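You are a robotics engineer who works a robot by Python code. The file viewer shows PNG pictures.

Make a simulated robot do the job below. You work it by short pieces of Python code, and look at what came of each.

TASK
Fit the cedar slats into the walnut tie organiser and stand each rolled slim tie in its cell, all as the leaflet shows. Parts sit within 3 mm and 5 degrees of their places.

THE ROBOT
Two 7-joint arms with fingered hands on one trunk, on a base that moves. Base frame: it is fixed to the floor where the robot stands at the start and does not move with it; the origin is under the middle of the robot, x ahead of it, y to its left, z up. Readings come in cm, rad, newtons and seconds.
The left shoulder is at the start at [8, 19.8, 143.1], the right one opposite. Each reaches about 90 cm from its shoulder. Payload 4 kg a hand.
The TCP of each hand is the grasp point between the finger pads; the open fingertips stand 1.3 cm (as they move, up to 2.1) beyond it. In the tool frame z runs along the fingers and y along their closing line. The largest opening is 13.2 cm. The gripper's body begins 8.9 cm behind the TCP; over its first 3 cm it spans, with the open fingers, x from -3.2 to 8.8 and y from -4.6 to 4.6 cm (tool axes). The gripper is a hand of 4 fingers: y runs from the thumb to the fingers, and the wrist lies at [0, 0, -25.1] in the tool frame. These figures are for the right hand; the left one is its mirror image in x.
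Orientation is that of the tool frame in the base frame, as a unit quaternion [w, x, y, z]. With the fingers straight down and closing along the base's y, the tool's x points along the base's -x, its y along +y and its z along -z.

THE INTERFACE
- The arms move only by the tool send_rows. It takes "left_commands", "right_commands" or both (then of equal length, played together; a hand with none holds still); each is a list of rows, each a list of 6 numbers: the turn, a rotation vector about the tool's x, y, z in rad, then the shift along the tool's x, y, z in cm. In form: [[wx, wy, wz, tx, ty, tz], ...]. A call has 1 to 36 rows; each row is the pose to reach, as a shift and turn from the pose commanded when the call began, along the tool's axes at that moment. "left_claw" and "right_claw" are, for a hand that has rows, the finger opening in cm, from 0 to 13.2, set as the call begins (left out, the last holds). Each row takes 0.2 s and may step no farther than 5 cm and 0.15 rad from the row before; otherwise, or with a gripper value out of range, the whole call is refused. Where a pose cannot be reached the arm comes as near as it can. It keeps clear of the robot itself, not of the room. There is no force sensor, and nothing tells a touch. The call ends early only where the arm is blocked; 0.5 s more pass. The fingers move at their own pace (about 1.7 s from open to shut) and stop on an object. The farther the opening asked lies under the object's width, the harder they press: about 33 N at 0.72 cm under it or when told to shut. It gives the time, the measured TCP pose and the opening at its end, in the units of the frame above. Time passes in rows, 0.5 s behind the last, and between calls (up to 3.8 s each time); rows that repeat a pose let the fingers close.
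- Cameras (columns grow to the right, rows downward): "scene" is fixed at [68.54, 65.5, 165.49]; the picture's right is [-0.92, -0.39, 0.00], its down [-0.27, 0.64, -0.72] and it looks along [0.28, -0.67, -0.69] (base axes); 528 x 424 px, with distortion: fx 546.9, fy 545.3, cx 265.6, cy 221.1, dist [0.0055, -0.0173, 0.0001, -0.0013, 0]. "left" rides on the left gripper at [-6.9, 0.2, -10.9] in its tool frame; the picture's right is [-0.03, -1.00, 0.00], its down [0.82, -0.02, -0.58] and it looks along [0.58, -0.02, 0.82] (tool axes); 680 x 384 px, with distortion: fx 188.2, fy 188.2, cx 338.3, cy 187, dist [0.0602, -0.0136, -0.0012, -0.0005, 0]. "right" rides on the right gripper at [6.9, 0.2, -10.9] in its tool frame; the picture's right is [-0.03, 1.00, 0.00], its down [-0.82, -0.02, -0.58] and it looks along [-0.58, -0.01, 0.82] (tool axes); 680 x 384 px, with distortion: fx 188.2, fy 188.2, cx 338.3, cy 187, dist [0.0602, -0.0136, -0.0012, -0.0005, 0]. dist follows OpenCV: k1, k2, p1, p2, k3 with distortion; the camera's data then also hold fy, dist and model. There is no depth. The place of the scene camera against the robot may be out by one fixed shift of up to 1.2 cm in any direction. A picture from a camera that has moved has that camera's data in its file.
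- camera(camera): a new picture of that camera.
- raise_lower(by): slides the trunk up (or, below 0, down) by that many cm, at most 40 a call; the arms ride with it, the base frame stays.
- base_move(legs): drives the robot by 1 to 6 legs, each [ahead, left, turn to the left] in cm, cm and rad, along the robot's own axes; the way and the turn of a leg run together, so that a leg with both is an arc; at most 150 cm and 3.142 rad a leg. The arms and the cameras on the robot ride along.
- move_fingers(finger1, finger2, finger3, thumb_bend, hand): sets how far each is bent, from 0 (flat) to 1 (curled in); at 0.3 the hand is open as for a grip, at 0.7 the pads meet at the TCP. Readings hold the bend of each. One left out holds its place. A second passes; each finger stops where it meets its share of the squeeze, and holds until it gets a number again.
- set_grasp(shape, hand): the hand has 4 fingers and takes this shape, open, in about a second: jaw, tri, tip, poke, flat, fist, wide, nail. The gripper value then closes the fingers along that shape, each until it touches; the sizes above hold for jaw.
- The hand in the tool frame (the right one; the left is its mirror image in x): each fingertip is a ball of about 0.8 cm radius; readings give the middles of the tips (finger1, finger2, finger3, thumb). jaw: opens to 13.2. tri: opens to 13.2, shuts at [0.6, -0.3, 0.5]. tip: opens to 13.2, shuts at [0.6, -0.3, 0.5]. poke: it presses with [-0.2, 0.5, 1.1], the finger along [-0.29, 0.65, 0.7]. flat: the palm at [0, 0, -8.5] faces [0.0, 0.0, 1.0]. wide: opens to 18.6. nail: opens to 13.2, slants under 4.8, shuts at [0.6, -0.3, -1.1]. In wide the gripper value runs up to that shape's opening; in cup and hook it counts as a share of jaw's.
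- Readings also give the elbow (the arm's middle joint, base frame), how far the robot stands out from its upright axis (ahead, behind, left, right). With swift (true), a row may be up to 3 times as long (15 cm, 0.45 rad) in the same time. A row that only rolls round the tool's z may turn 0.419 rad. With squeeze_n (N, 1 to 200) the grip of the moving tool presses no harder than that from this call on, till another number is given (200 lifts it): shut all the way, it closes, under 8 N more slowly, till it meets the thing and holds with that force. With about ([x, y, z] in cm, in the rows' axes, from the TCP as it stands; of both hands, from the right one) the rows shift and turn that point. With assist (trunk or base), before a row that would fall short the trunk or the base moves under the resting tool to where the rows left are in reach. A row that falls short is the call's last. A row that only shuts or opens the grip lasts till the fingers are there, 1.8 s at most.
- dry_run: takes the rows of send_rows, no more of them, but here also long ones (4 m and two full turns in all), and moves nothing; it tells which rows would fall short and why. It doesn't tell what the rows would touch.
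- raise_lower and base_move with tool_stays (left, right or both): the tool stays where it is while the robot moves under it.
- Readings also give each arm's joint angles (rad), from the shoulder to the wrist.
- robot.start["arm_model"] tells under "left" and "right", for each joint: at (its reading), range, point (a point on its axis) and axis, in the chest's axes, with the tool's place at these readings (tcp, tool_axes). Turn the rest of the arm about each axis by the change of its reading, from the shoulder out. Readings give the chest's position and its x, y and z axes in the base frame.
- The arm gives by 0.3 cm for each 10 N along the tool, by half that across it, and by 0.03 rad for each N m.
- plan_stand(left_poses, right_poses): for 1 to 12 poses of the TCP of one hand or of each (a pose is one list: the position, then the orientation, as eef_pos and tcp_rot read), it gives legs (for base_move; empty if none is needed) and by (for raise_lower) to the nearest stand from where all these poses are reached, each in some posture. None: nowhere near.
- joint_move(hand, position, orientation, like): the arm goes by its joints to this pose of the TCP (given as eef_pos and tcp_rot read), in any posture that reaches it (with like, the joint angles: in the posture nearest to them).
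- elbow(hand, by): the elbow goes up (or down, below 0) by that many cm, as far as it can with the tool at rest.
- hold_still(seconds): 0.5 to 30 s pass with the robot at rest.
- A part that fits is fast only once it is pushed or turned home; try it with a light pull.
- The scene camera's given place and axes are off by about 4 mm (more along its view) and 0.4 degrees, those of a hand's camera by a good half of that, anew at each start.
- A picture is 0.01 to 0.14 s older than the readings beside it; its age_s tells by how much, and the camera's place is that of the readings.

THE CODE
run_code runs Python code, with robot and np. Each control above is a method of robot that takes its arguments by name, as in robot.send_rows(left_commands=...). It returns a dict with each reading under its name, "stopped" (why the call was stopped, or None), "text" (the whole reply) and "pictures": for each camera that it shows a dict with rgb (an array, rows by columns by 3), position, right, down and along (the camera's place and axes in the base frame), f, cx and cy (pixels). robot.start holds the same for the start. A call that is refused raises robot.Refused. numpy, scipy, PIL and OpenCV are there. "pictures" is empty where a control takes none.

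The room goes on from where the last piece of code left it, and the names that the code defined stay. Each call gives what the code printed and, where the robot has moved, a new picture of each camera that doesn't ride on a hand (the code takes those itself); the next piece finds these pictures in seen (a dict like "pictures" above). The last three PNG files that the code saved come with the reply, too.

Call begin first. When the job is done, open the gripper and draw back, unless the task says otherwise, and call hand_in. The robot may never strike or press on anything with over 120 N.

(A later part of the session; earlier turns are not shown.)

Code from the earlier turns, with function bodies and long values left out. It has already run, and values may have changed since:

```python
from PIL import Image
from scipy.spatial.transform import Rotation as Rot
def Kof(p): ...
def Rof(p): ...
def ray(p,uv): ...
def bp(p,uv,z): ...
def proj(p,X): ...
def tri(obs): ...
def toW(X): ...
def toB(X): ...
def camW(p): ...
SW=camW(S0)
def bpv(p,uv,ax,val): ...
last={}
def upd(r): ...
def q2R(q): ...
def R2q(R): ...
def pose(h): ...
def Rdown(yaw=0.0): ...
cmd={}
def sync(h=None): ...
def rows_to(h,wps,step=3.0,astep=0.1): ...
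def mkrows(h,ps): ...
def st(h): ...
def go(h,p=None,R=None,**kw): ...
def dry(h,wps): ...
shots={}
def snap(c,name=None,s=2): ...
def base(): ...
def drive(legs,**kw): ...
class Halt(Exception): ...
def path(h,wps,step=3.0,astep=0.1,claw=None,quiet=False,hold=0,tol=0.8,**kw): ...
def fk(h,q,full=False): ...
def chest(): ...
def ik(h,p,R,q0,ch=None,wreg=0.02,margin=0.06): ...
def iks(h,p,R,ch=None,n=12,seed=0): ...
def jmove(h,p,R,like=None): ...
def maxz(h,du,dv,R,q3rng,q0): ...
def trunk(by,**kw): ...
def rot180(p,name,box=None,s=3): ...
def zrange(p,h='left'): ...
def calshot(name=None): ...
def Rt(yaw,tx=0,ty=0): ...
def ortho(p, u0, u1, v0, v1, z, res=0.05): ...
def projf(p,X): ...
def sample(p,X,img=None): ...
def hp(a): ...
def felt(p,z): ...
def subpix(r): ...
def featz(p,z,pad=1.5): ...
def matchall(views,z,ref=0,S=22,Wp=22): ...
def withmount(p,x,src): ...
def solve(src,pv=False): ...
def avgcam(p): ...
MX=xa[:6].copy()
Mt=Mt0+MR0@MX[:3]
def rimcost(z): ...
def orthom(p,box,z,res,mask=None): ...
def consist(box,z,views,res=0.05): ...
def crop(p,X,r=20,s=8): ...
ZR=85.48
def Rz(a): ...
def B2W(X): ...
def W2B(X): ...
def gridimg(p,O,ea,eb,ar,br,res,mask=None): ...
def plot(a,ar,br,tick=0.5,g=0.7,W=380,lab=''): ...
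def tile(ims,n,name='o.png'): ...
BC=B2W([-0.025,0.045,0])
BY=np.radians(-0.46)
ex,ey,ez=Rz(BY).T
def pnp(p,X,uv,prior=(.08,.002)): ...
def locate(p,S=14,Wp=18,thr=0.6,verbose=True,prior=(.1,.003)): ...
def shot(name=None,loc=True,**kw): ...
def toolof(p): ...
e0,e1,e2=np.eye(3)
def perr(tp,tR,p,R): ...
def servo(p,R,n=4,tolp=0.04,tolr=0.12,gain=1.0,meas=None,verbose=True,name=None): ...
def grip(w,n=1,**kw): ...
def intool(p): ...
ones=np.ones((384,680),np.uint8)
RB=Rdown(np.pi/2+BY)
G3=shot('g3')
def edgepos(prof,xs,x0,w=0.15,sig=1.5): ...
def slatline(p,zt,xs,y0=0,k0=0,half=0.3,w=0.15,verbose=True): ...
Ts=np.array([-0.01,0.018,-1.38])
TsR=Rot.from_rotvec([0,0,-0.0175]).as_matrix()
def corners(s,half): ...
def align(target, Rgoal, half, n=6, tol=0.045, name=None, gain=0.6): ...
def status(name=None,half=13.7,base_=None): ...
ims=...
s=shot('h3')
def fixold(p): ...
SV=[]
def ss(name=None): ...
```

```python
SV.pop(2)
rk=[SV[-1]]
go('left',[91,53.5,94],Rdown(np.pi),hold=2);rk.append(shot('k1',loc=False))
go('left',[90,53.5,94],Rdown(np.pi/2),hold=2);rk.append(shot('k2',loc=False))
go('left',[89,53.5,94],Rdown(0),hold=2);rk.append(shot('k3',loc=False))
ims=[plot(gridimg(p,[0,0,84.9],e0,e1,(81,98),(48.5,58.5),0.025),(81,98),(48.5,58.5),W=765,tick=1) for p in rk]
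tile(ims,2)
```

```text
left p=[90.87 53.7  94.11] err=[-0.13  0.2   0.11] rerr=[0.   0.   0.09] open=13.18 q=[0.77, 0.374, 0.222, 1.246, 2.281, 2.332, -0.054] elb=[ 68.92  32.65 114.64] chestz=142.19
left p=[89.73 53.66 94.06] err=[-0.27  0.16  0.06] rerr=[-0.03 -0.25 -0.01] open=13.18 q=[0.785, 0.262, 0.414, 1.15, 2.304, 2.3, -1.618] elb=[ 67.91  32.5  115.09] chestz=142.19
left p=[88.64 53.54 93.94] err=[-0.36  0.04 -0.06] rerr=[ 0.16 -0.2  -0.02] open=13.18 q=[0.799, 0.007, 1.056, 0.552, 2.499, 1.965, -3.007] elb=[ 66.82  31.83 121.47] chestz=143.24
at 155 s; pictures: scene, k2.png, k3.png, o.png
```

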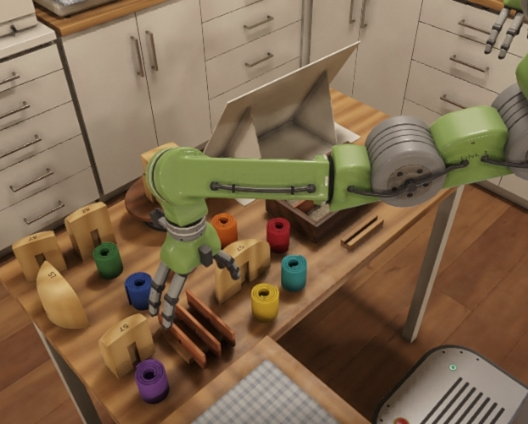

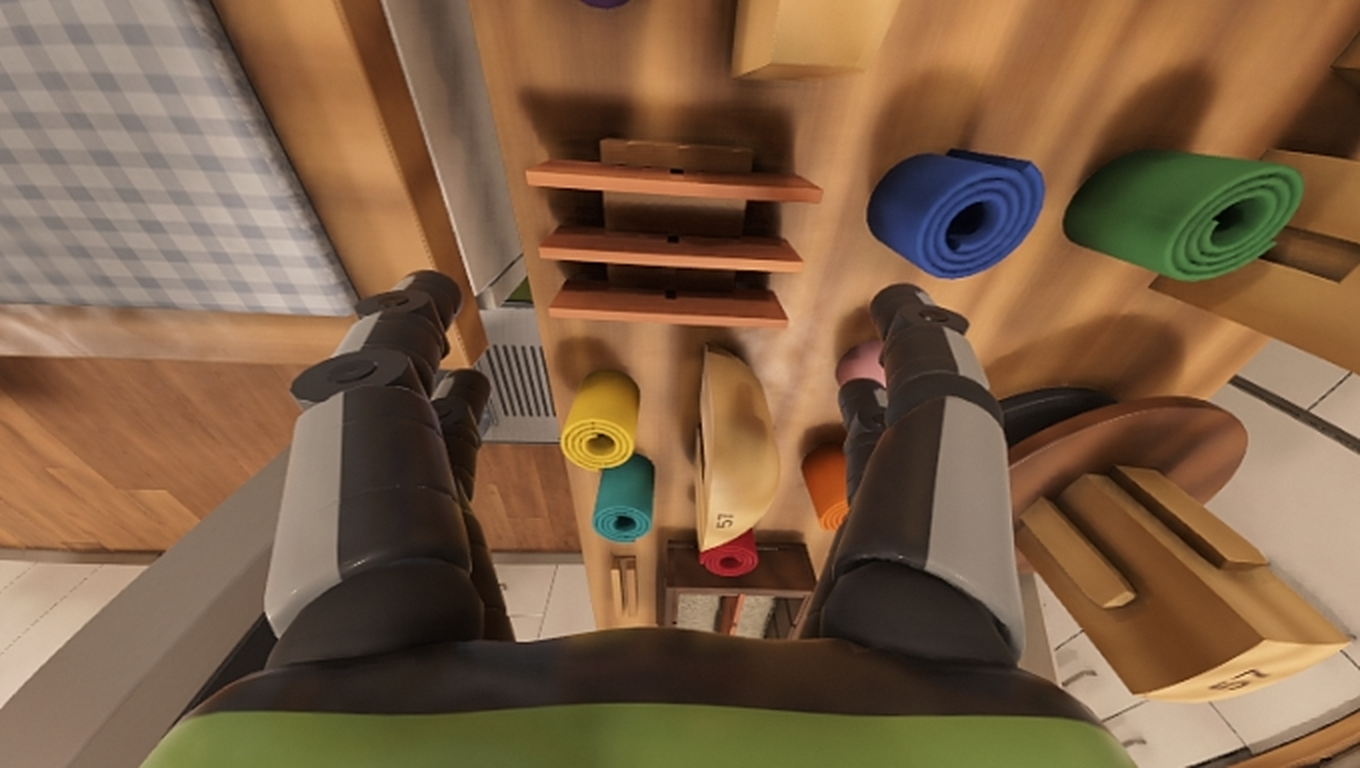

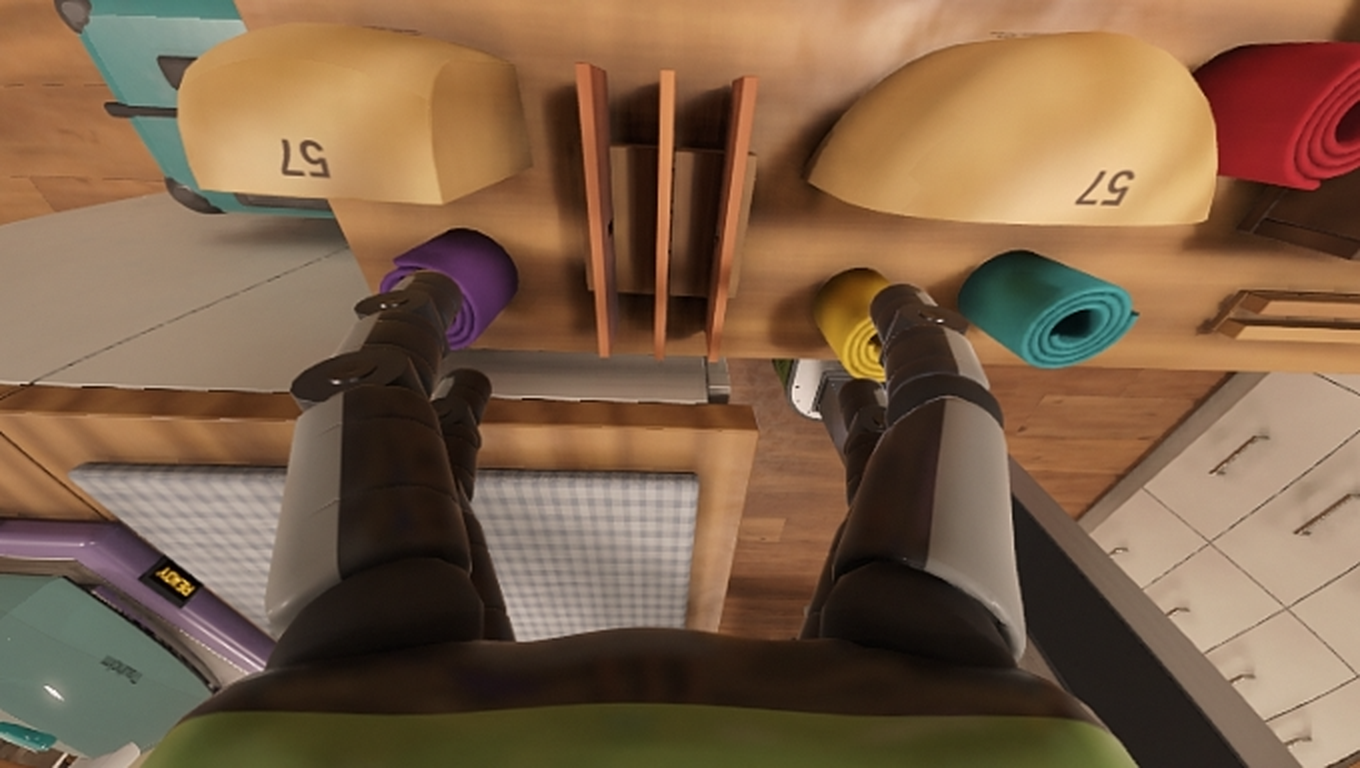

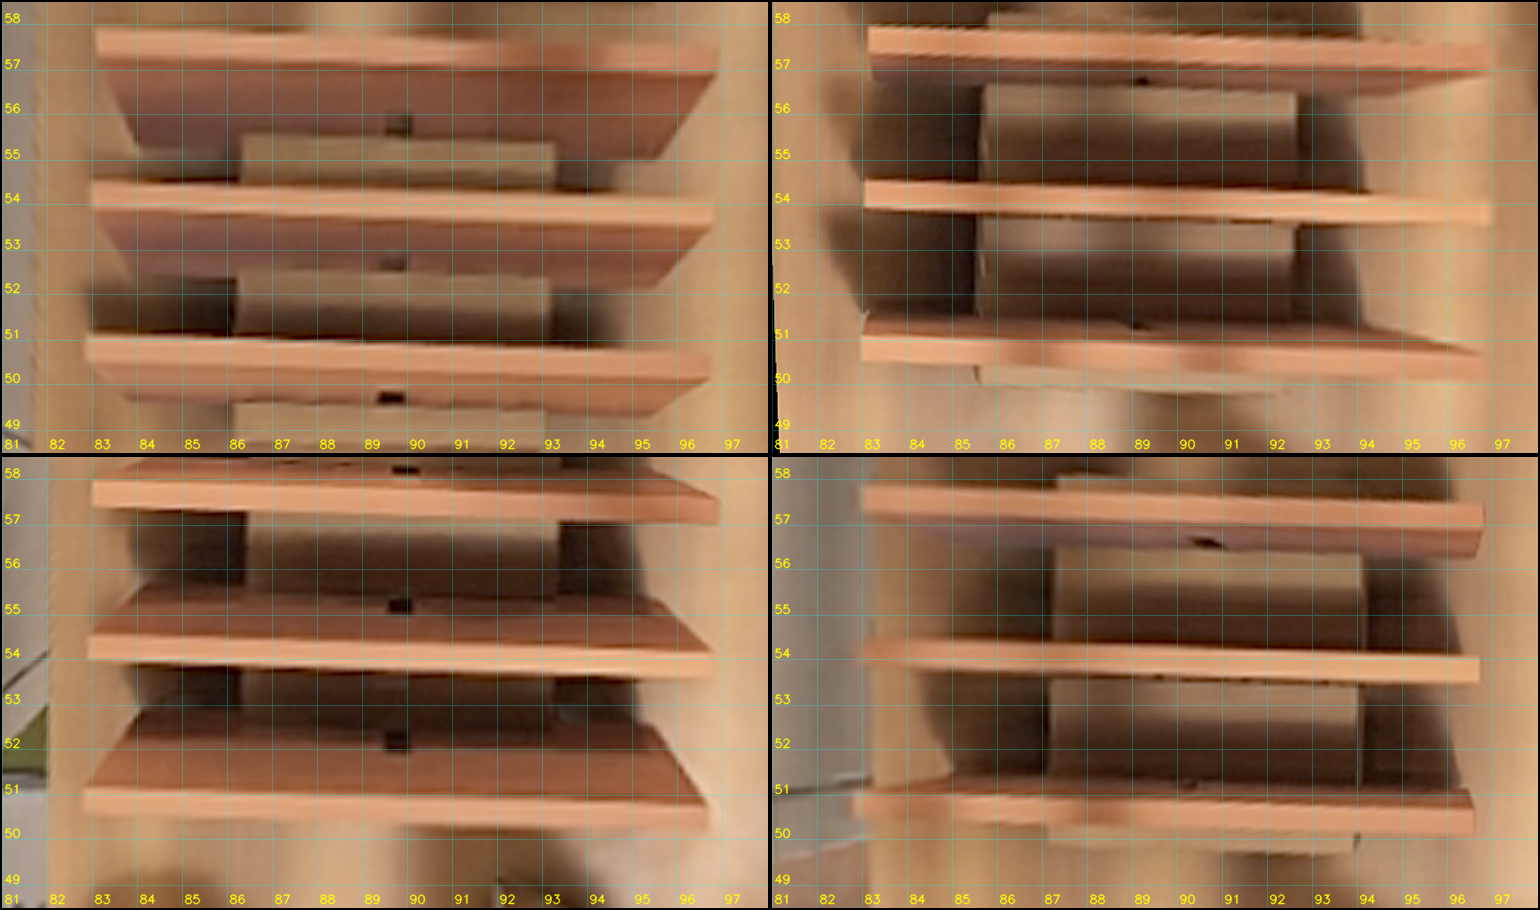

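```python
for nm,pts_ in dict(g0=[('DIP L',540,297,-2.7),('PIP L',437,357,-2.8),('DIP R',775,310,-2.7),('DIP far L',562,400,0.9),('tipL',610,297,-1.8),('outer',520,291,-2.2),('outer2',563,287,-2.0),('outer3',470,323,-2.0),('pip outer',400,350,-2.6)],g1=[('DIP L',577,297,-2.7),('PIP L',477,355,-2.8),('DIP R',738,310,-2.7)],k1=[('DIP L',392,302,-2.7),('PIP L',348,372,-2.8)]).items():
    for n,x,y,xx in pts_: print(nm,n,bpv(intool(shots[nm]),[x/2,y/2],0,xx))
ims=[plot(gridimg(intool(shots[n]),[-2.3,0,0],e1,-e2,(-8,8),(-2,6),0.025,ones),(-8,8),(-2,6),W=1200,tick=1,g=0.5) for n in('g0','g2')]
tile(ims,1)
```

```text
g0 DIP L [-2.7   3.48 -1.08]
g0 PIP L [-2.8   4.53 -4.31]
g0 DIP R [-2.7  -2.89 -1.5 ]
g0 DIP far L [ 0.9   3.42 -1.12]
g0 tipL [-1.8   1.96  1.08]
g0 outer [-2.2   4.62  0.41]
g0 outer2 [-2.    3.55  1.31]
g0 outer3 [-2.    5.4  -1.39]
g0 pip outer [-2.6   5.62 -3.78]
g1 DIP L [-2.7  2.5 -1. ]
g1 PIP L [-2.8   3.81 -4.2 ]
g1 DIP R [-2.7  -1.9  -1.55]
k1 DIP L [-2.7   6.96 -1.71]
k1 PIP L [-2.8   5.81 -4.89]
at 155 s; pictures: o.png
```

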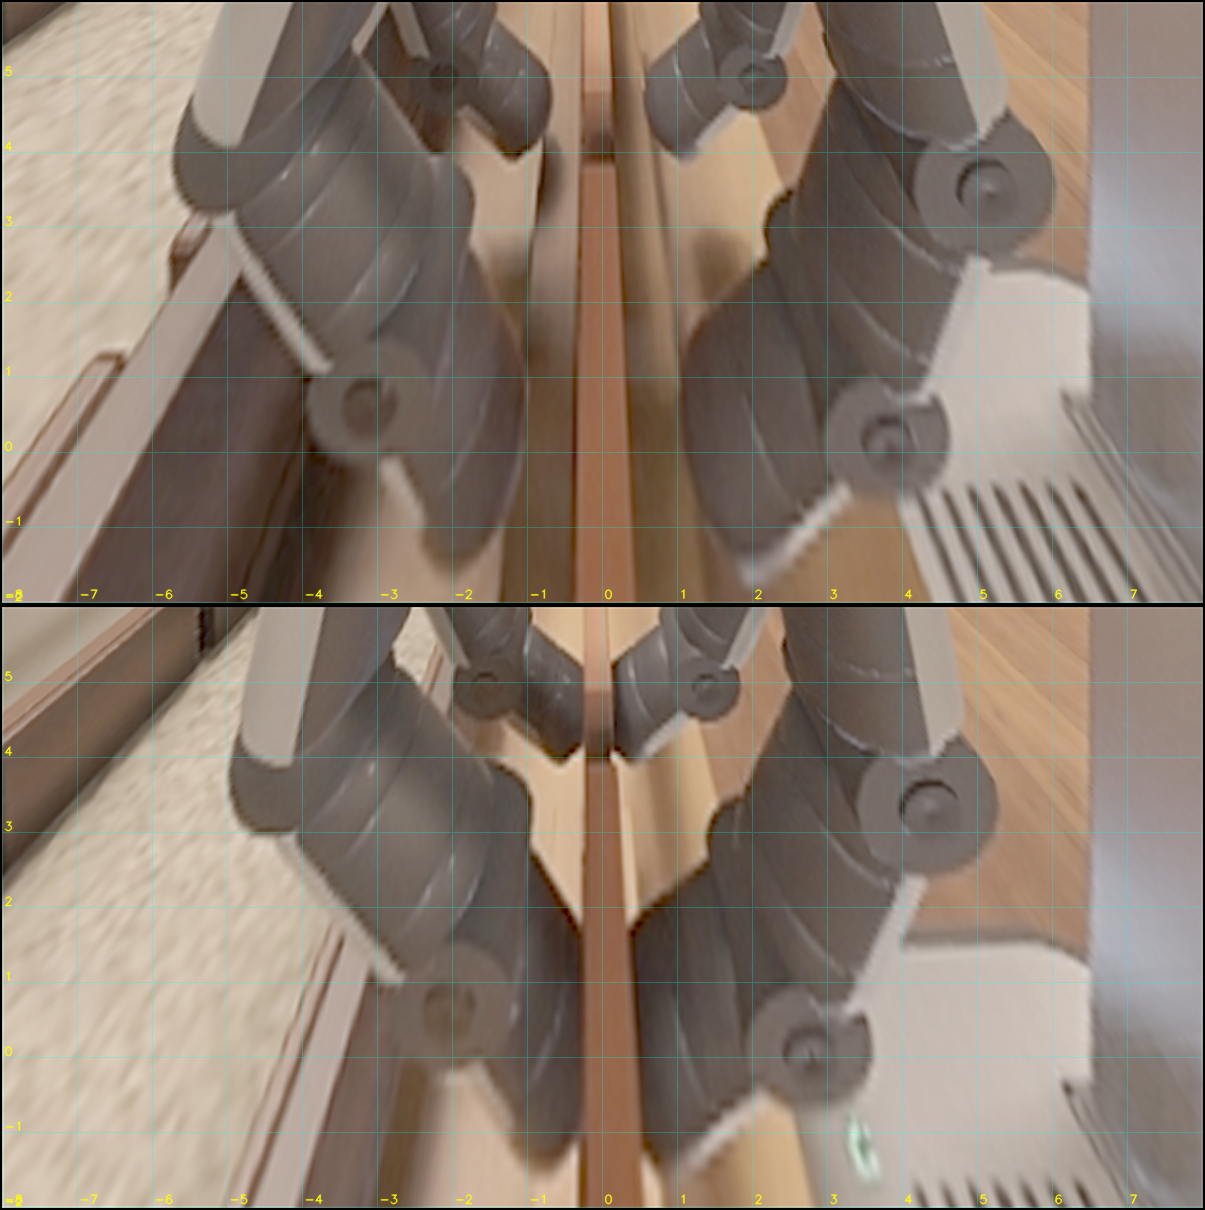

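```python
print('block2',bp(shots['k3'],[[442/2,203/2],[432/2,90/2]],89.0),bp(shots['k3'],[[530/2,165/2],[517/2,65/2]],80.65))
SY=np.radians(-1.7);RS=Rdown(np.pi+SY)
SL=[np.array([89.78,50.6,0]),np.array([89.86,54.0,0]),np.array([89.94,57.4,0])]
off=np.array([0.2,-0.15,-0.08])
go('left',[89.8,52,94],Rdown(np.pi/2));go('left',[89.8,50.6,93],RS,claw=1.4,hold=4)
go('left',SL[0]+[0,0,87]+off,RS,hold=2,step=2)
def hover_meas(name=None,ztop=84.9,y0=0,k0=0):
    s=shot(name,loc=False);tp,tR=toolof(s);zt=(tp[2]-ztop)
    ys=np.arange(-1.5,1.5+1e-9,0.02)
    t=slatline(s,zt,[-6,-5.2,-4.4,-3.6,3.2,4,4.8,5.6,6.2],y0,k0,w=0.28)
    xs=np.arange(-9,9+1e-9,0.02);tt=np.array([1,t[1],0]);a=gridimg(intool(s),[0,t[0],zt],tt,e1,(-9,9),(-.1,.1),0.02,ones).mean(0)
    x1=edgepos(a,xs,-6.93,0.6);x2=edgepos(a,xs,6.93,0.7)
    print('zt',zt,'line',t.tolist(),'ends',x1,x2)
    tile([plot(gridimg(intool(s),[0,0,zt],e0,e1,(-9,9),(-4,4),0.025,ones),(-9,9),(-4,4),W=1260,tick=1)],1)
    return s,zt,t,x1[0],x2[0]
m=hover_meas('p0');print(last['left_fingertips'])
```

```text
block2 [[92.31 62.17 89.  ]
 [95.69 61.3  89.  ]] [[92.66 61.42 80.65]
 [96.81 61.14 80.65]]
left p=[89.6  52.24 94.3 ] err=[-0.2   0.24  0.3 ] rerr=[-0.19 -0.29 -0.17] open=13.18 q=[0.768, 0.037, 0.888, 0.773, 2.436, 2.091, -1.475] elb=[ 67.2   31.18 119.7 ] chestz=143.24
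left p=[89.64 50.81 93.03] err=[-0.16  0.21  0.03] rerr=[-0.2  -0.15 -0.1 ] open=1.42 q=[0.742, 0.068, 0.686, 0.983, 2.396, 2.157, 0.054] elb=[ 66.82  30.32 116.94] chestz=143.24
left p=[89.69 50.56 86.99] err=[-0.29  0.11  0.07] rerr=[-0.07 -0.25 -0.1 ] open=1.42 q=[0.738, 0.138, 0.513, 0.93, 2.525, 1.922, 0.187] elb=[ 66.7   30.13 115.59] chestz=143.24
[[-6.0, -5.2, -4.4, -3.6, 3.2, 4.0, 4.8, 5.6, 6.2], [-0.174, -0.179, -0.187, -0.194, -0.189, -0.17, -0.16, -0.143, -0.118], [0.586, 0.594, 0.59, 0.575, 0.558, 0.709, 0.634, 0.661, 0.609], [19.64, 22.592, 21.006, 17.68, 5.048, 2.877, 4.317, 2.374, 2.254], [-0.011, -0.005, 0.005, 0.013, 0.024, 0.007, -0.001, -0.017, -0.04]]
zt 2.121783903274647 line [-0.17198619176990046, 0.0022609901300660973] ends (np.float64(-6.892286502122924), np.float32(22.11712)) (np.float64(7.097408004104748), np.float32(1.7182242))
[[-1.79, 1.46, 0.42], [1.74, 1.52, 0.49], [1.8, -1.55, 0.53], [-1.79, -1.55, 0.46]]
at 165 s; pictures: scene, p0.png, o.png
```

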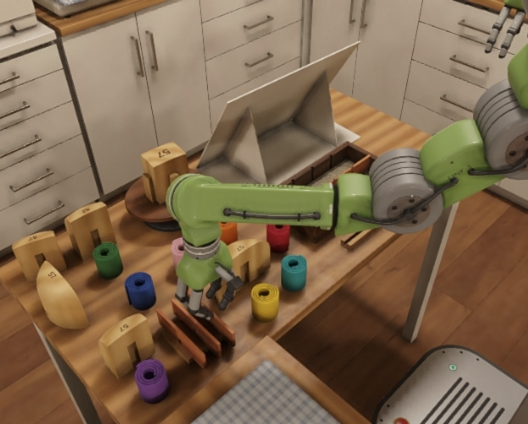

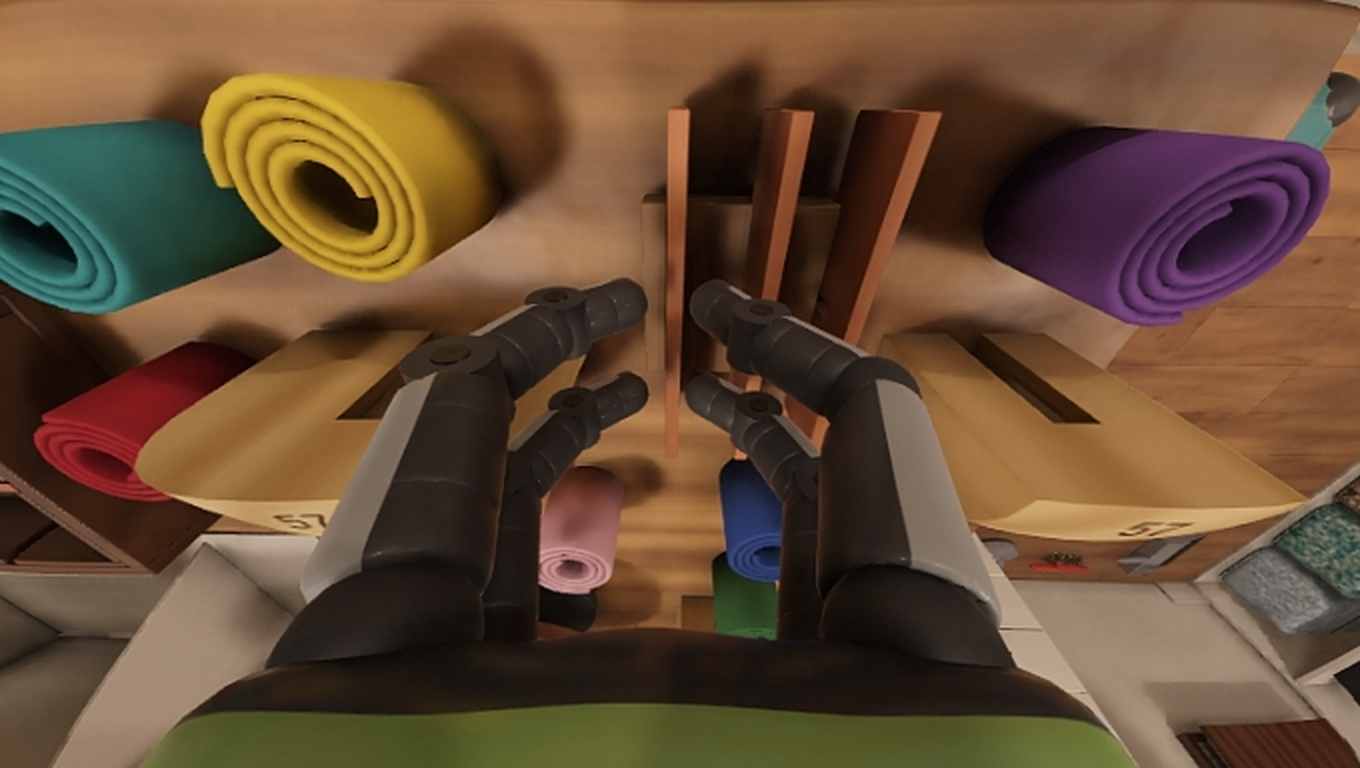

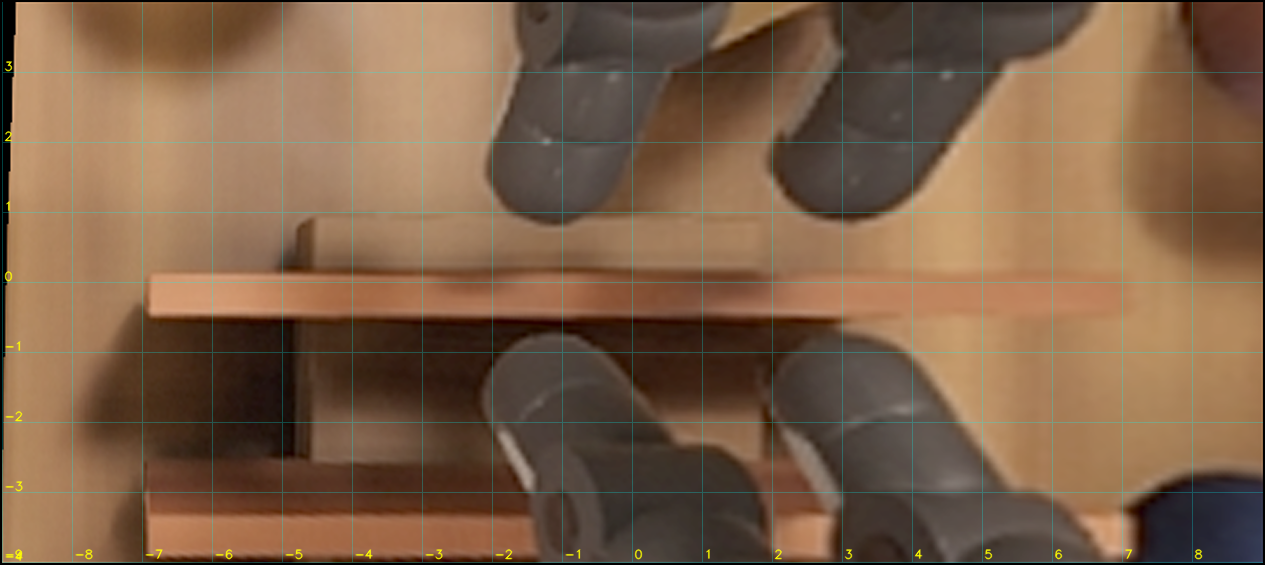

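```python
go('left',cmd['left'][0]+[0,0,-1.1],step=0.5,hold=1,quiet=True)
m=hover_meas()
go('left',cmd['left'][0]+[0,0,-1.15],step=0.4,hold=1)
m=hover_meas('p0')
```

```text
[[-6.0, -5.2, -4.4, -3.6, 3.2, 4.0, 4.8, 5.6, 6.2], [-0.077, -0.078, -0.084, -0.096, -0.048, -0.086, -0.043, -0.122, -0.097], [0.595, 0.594, 0.597, 0.6, 0.595, 0.621, 0.559, 0.492, 0.512], [20.196, 28.456, 22.847, 15.682, 2.633, 3.872, 1.514, 2.495, 1.548], [-0.005, -0.002, 0.007, 0.021, -0.005, 0.037, -0.005, 0.078, 0.055]]
zt 0.9280346298528883 line [-0.06296649537543059, 0.0033222899039721697] ends (np.float64(-6.9790747918189), np.float32(26.400696)) (np.float64(6.89519672304358), np.float32(1.56206))
left p=[89.73 50.58 84.87] err=[-0.25  0.13  0.2 ] rerr=[ 0.04 -0.23  0.04] open=1.42 q=[0.738, 0.175, 0.449, 0.895, 2.569, 1.829, 0.232] elb=[ 67.16  30.48 115.29] chestz=143.31
[[-6.0, -5.2, -4.4, -3.6, 3.2, 4.0, 4.8, 5.6, 6.2], [-0.099, -0.101, -0.103, -0.108, -0.112, -0.108, -0.135, -0.134, -0.127], [0.598, 0.606, 0.599, 0.592, 0.452, 0.631, 0.491, 0.474, 0.447], [22.924, 32.617, 23.413, 14.998, 4.106, 3.416, 2.754, 3.135, 1.504], [-0.0, -0.001, -0.0, 0.003, -0.009, -0.015, 0.01, 0.007, -0.002]]
zt -0.03807318868750542 line [-0.11366379888722376, -0.0024018263037263723] ends (np.float64(-6.903880386650607), np.float32(24.897379)) (np.float64(7.045702338814394), np.float32(1.9844456))
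at 167 s; pictures: scene, p0.png, o.png
```

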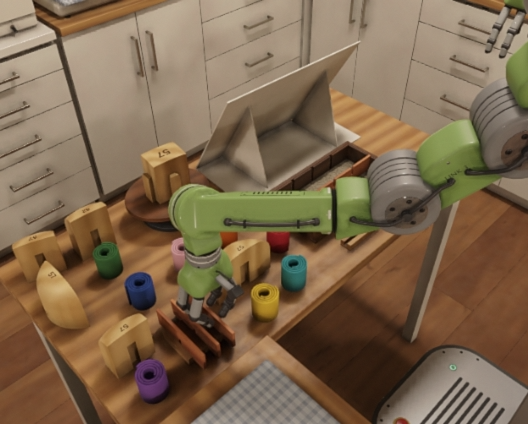

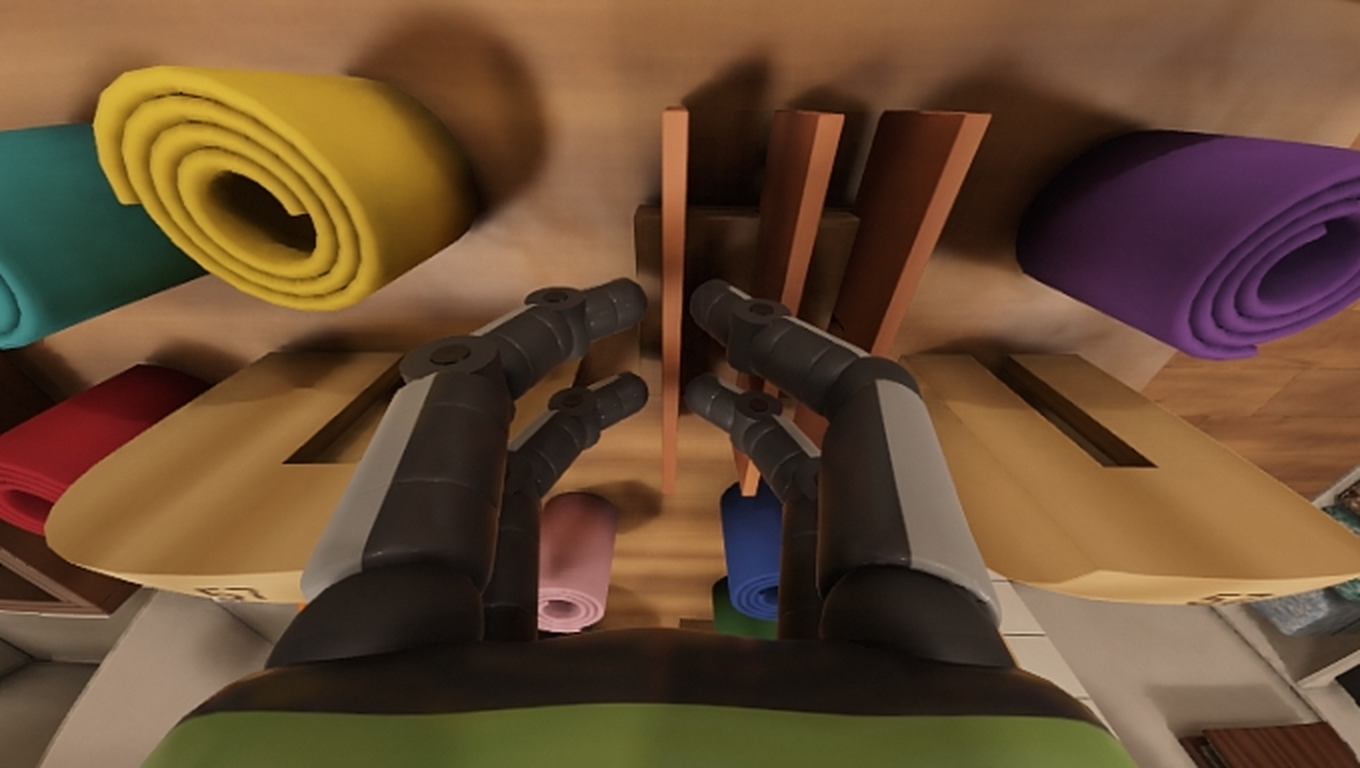

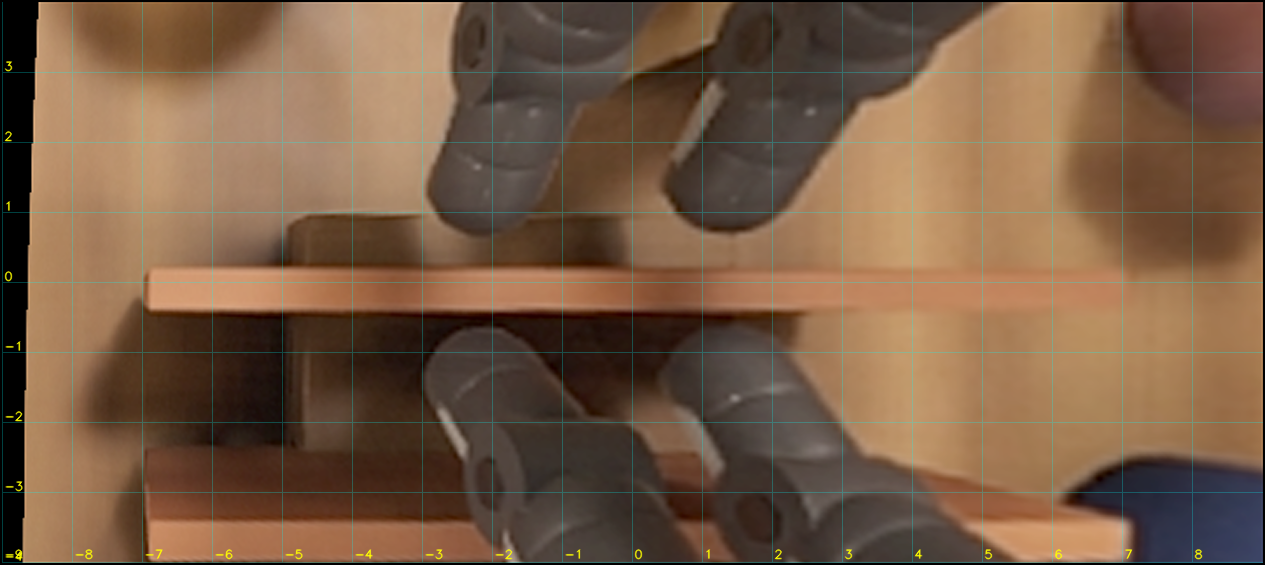

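```python
go('left',cmd['left'][0]+[0,0.1,0],claw=0,squeeze_n=20,hold=4,quiet=True);print(last['left_opening'],last['left_fingertips'])
m=hover_meas()
go('left',cmd['left'][0]+[0,0,2.0],step=0.5,quiet=True)
go('left',cmd['left'][0]+[0,0,4.0],step=1.0,hold=1);print(last['left_opening'],last['left_fingertips'])
s=shot('p1',loc=False)
tile([plot(gridimg(intool(s),[0,0,-0.05],e0,e1,(-9,9),(-2,2),0.025,ones),(-9,9),(-2,2),W=1260,tick=1)],1)
```

```text
0.24 [[-1.79, 0.95, 0.41], [1.83, 0.87, 0.38], [1.83, -0.71, 0.46], [-1.84, -0.7, 0.38]]
[[-6.0, -5.2, -4.4, -3.6, 3.2, 4.0, 4.8, 5.6, 6.2], [0.128, 0.124, 0.117, 0.115, 0.082, 0.107, 0.105, 0.15, 0.149], [0.605, 0.613, 0.619, 0.623, 0.716, 0.658, 0.489, 0.596, 0.599], [18.359, 24.088, 23.556, 14.288, 4.135, 5.306, 4.105, 4.174, 3.889], [-0.005, -0.002, 0.003, 0.004, 0.026, -0.0, 0.001, -0.045, -0.046]]
zt -0.2632523235261175 line [0.11336443182365885, -0.0016002657890904345] ends (np.float64(-6.938469191193625), np.float32(22.654465)) (np.float64(7.189843510388983), np.float32(3.9245453))
left p=[89.8  50.59 90.61] err=[-0.18  0.04 -0.06] rerr=[-0.09 -0.13 -0.1 ] open=0.24 q=[0.738, 0.093, 0.611, 0.977, 2.447, 2.068, 0.108] elb=[ 66.45  30.26 116.24] chestz=143.21
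0.24 [[-1.79, 0.95, 0.41], [1.83, 0.87, 0.38], [1.83, -0.71, 0.46], [-1.84, -0.7, 0.38]]
at 171 s; pictures: scene, p1.png, o.png
```

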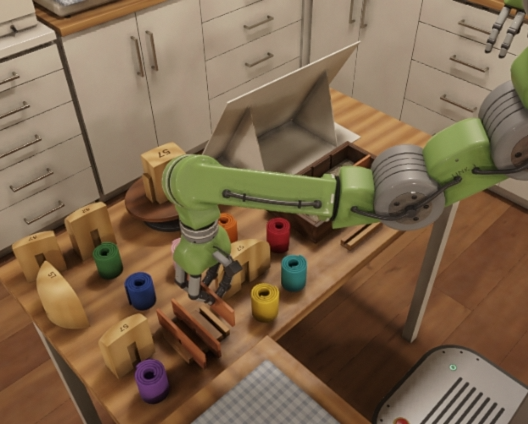

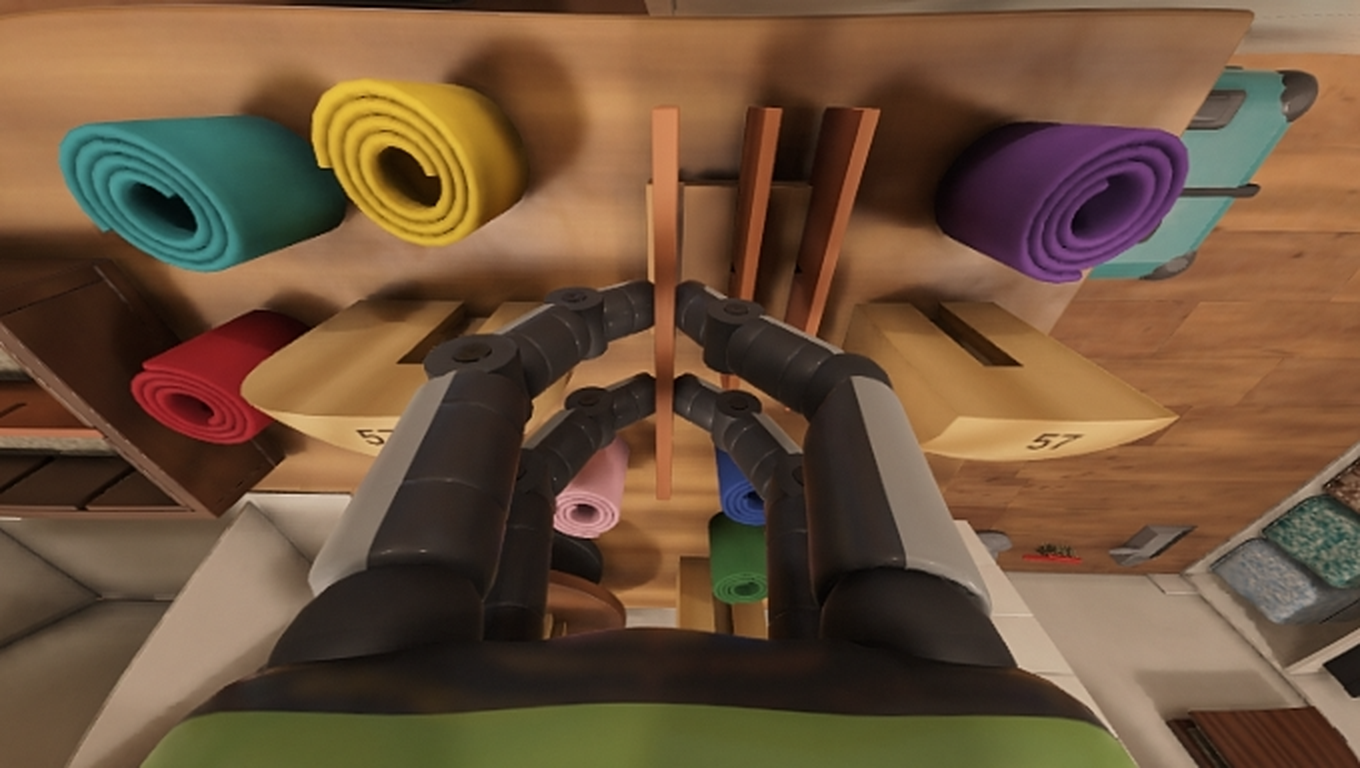

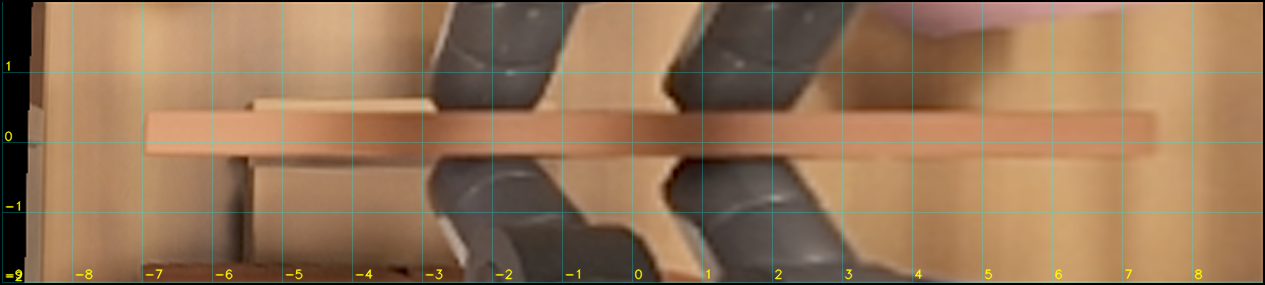

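```python
RBS=Rdown(np.pi+BY)
def inhand(s,zt=-0.45,y0=0.1,k0=0,L=13.85,draw=True):
    global Ts,TsR
    for it in range(2):
        t=slatline(s,zt,[-6.3,-5.6,-4.9,-4.2,-3.6,3.2,3.8,4.4,5,5.6,6.2],y0,k0,w=0.28 if it==0 else .12,verbose=it==1)
        xs=np.arange(-9,9+1e-9,0.02);a=gridimg(intool(s),[0,t[0],zt],np.array([1,t[1],0]),e1,(-9,9),(-.12,.12),0.02,ones).mean(0)
        x1=edgepos(a,xs,-6.93,0.5);x2=edgepos(a,xs,x1[0]+L,0.7 if it==0 else .2)
        k=L/(x2[0]-x1[0]);print('zt',zt,'ends',x1,x2,'line',t.tolist())
        zt=Mt[2]+(zt-Mt[2])*k;y0=Mt[1]+(t[0]-Mt[1])*k;k0=t[1];xc=Mt[0]+((x1[0]+x2[0])/2-Mt[0])*k
    Ts=np.array([xc,y0+k0*xc,zt]);TsR=Rot.from_rotvec([0,0,k0]).as_matrix();print('Ts',Ts.tolist(),'yaw',np.degrees(k0))
    if draw: tile([plot(gridimg(intool(s),[0,0,zt],e0,e1,(-9,9),(-2,2),0.025,ones),(-9,9),(-2,2),W=1260,tick=1)],1)
def carry(b):
    T=B2W([0,b,0])
    path('left',[(np.r_[cmd['left'][0][:2],96],None),([92,30,96],RBS),(T+[0,0,94]+off,RBS),(T+[0,0,91]+off,RBS)],step=3,hold=2)
carry(-6.85)
s=shot('q0');inhand(s)
```

```text
left p=[97.8  -1.   91.11] err=[-0.2   0.3   0.19] rerr=[-0.07 -0.25 -0.15] open=0.24 q=[-0.454, 0.202, 0.435, 1.079, 2.416, 2.115, 1.295] elb=[ 70.02  12.76 115.5 ] chestz=143.31
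locate n 78 dpos [-0.05 -0.03  0.05] drot [-0.06  0.02 -0.01] px 0.036
zt -0.45 ends (np.float64(-6.957675275653644), np.float32(33.23176)) (np.float64(6.963403808176177), np.float32(7.265379)) line [0.09424635330905135, -0.004059390774457988]
[[-6.3, -5.6, -4.9, -4.2, -3.6, 3.2, 3.8, 4.4, 5.0, 5.6, 6.2], [0.121, 0.108, 0.132, 0.112, 0.1, 0.114, 0.077, 0.075, 0.07, 0.069, 0.071], [0.571, 0.576, 0.565, 0.596, 0.604, 0.614, 0.56, 0.572, 0.568, 0.567, 0.566], [22.553, 10.317, 7.081, 4.217, 6.611, 5.094, 11.18, 13.869, 11.863, 11.379, 10.368], [-0.003, 0.007, -0.02, -0.002, 0.008, -0.034, 0.0, 0.0, 0.003, 0.001, -0.003]]
zt -0.502674626645959 ends (np.float64(-6.958517359048171), np.float32(33.358128)) (np.float64(6.888142894506116), np.float32(7.2944174)) line [0.09285095761082417, -0.004008455214982239]
Ts [-0.03348106608488255, 0.09304633430302872, -0.5001990414434747] yaw -0.22966756618568734
at 177 s; pictures: scene, q0.png, o.png
```

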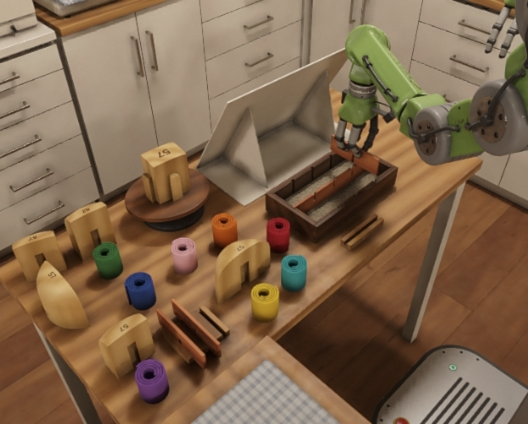

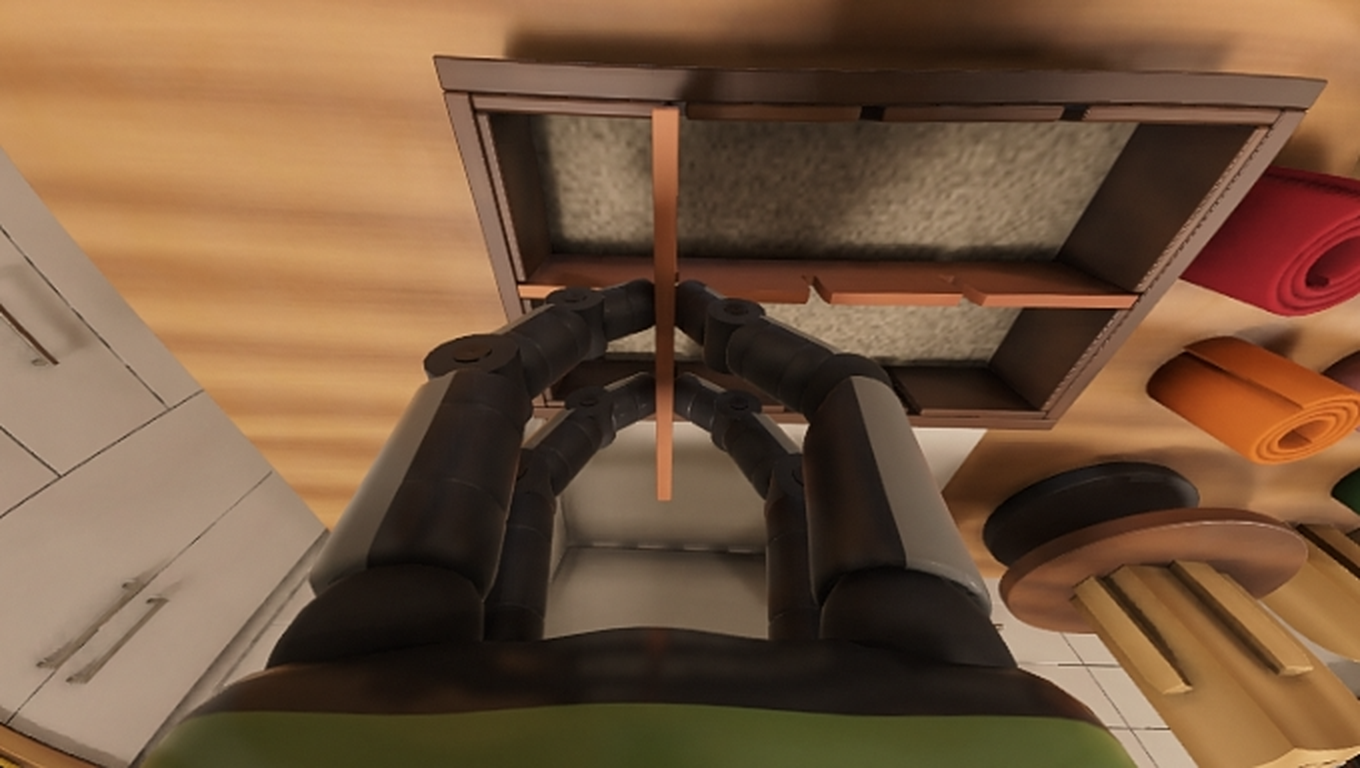

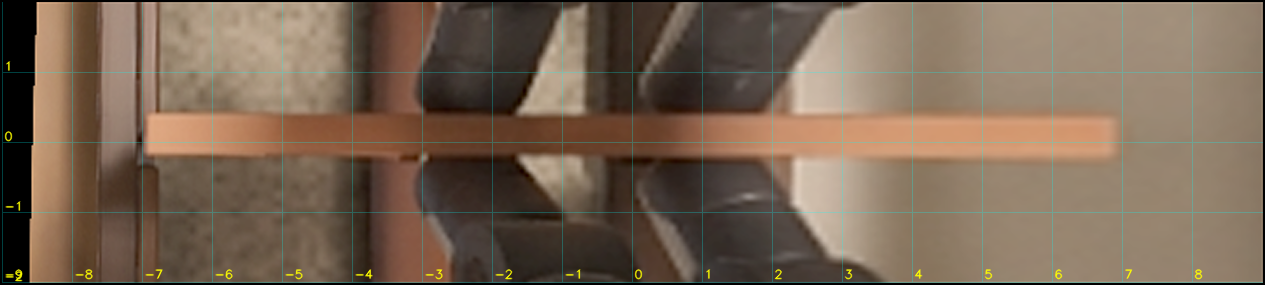

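```python
def inhand_view(s0,s1):
    tile([plot(gridimg(intool(s),[0,0,Ts[2]],e0,e1,(-9,9),(-1.5,1.5),0.025,ones),(-9,9),(-1.5,1.5),W=1260,tick=1) for s in(s0,s1)],1)
def enter(b):
    s=align(B2W([0,b,ZR+0.25]),RBS,6.9,n=6,tol=0.05)
    for dz in(-0.2,-0.25,-0.3):
        go('left',cmd['left'][0]+[0,0,dz],step=0.15,hold=1,quiet=True);s=status('q1',half=6.9)
    inhand_view(shots['q0'],s)
enter(-6.84)
```

```text
n 78 E [[-0.02, -0.153, 1.648], [-0.02, -0.141, 1.697]] dr [ 0.14  0.2  -0.05]
 n 75 E [[0.021, 0.0, -0.045], [0.021, 0.016, -0.044]] dr [-0.06  0.   -0.07]
 n 74 corners [[-6.883, -6.818, 85.577], [6.917, -6.798, 85.577]] cmd-true [ 0.18 -0.14 -0.25] cmd-read [ 0.24 -0.2  -0.34]
 n 73 corners [[-6.938, -6.819, 85.387], [6.862, -6.798, 85.438]] cmd-true [ 0.25 -0.15 -0.33] cmd-read [ 0.29 -0.23 -0.32]
 n 76 corners [[-6.895, -6.884, 84.919], [6.905, -6.872, 84.909]] cmd-true [ 0.19 -0.07 -0.14] cmd-read [ 0.3  -0.16 -0.14]
at 180 s; pictures: scene, q1.png, o.png
```

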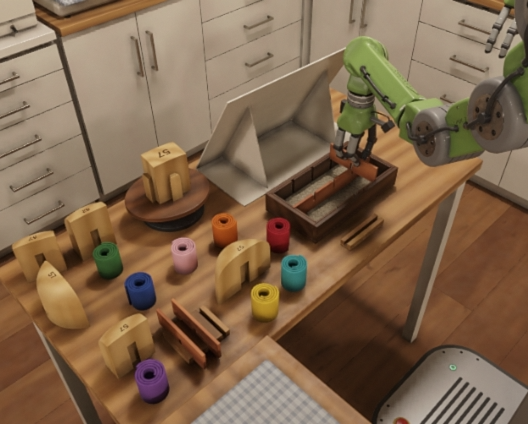

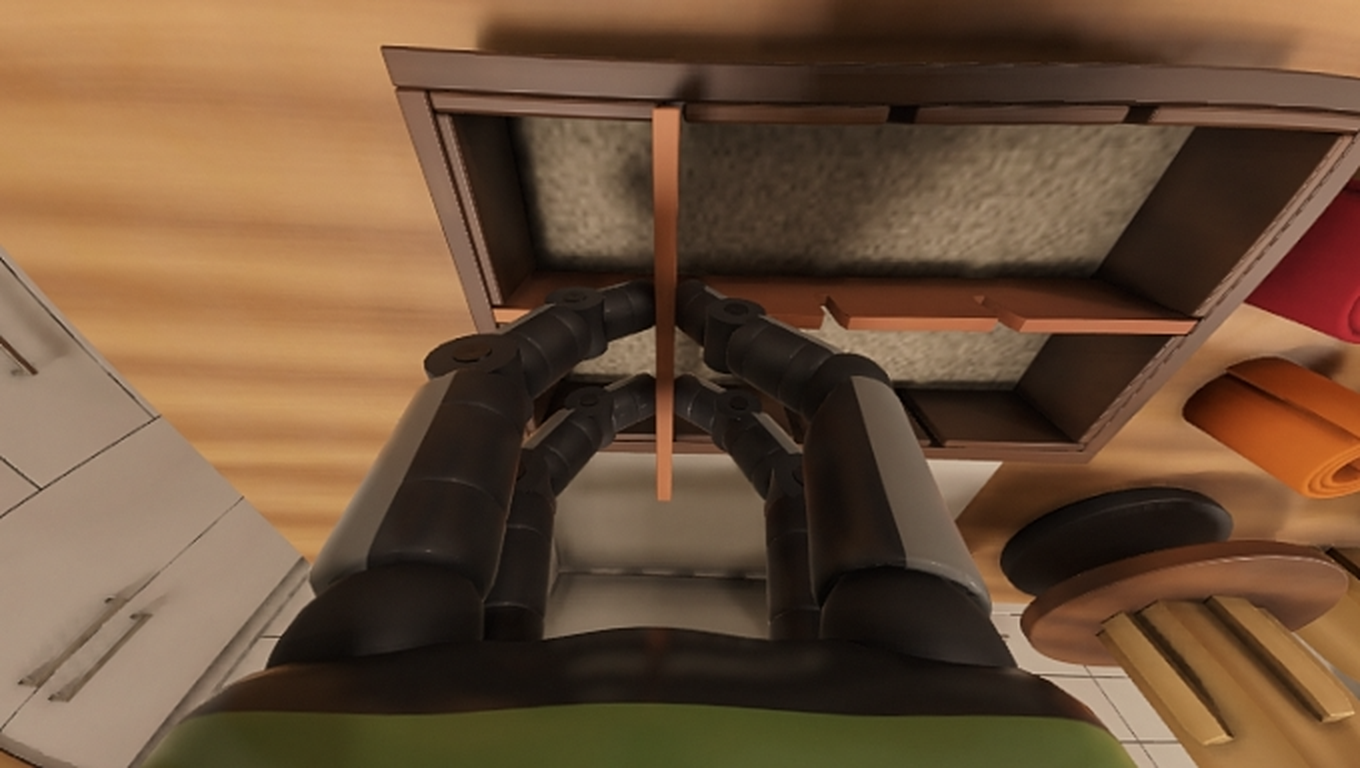

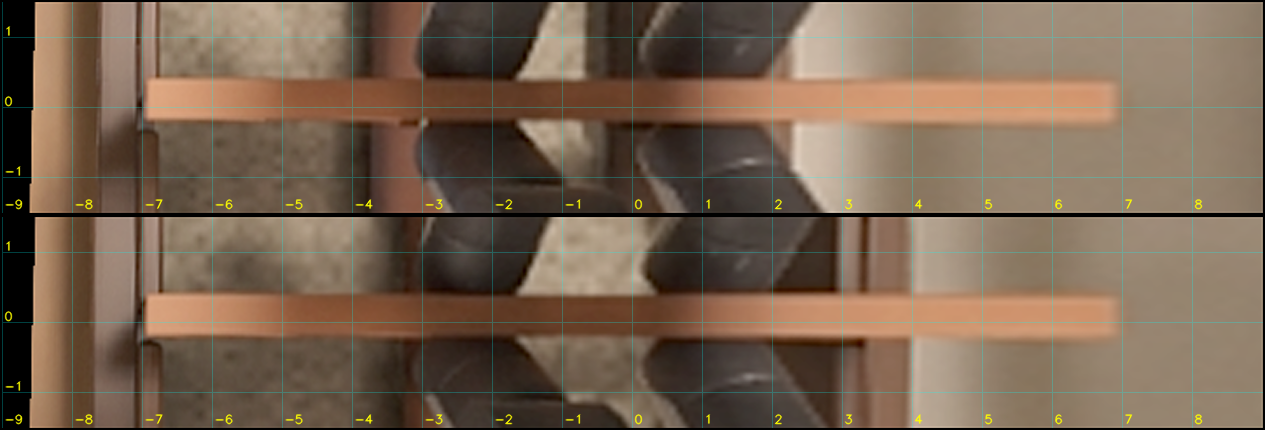

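```python
def sink(b,zgoal=81.2,maxlag=0.45):
    for i in range(12):
        s=shot(verbose=False);c=corners(s,6.9);z=c[:,2].mean();lag=(toolof(s)[0]-cmd['left'][0])[2]
        print(' n',s['nloc'],np.round(c,2).tolist(),'lag',round(lag,2))
        if lag>maxlag or z<zgoal-0.1: break
        dz=-min(0.7,max(0.2,z-zgoal))
        e=np.clip([-c[:,0].mean(),b-c[:,1].mean()],-.1,.1)*0.4
        go('left',cmd['left'][0]+np.r_[e,dz],step=0.2,hold=1,quiet=True)
    s=shot('q2',verbose=False);inhand_view(shots['q0'],s);return z
sink(-6.86)
```

```text
n 76 [[-6.89, -6.88, 84.92], [6.91, -6.87, 84.91]] lag 0.14
 n 75 [[-6.95, -6.81, 84.22], [6.85, -6.79, 84.19]] lag 0.13
 n 73 [[-6.94, -6.83, 83.53], [6.86, -6.82, 83.48]] lag 0.13
 n 70 [[-6.89, -6.87, 82.87], [6.91, -6.85, 82.82]] lag 0.17
 n 68 [[-6.9, -6.87, 82.15], [6.9, -6.86, 82.1]] lag 0.15
 n 64 [[-6.89, -6.87, 81.5], [6.91, -6.86, 81.47]] lag 0.21
 n 63 [[-6.88, -6.87, 81.37], [6.92, -6.86, 81.36]] lag 0.37
 n 63 [[-6.87, -6.87, 81.34], [6.92, -6.86, 81.35]] lag 0.55
at 188 s; pictures: scene, q2.png, o.png
```

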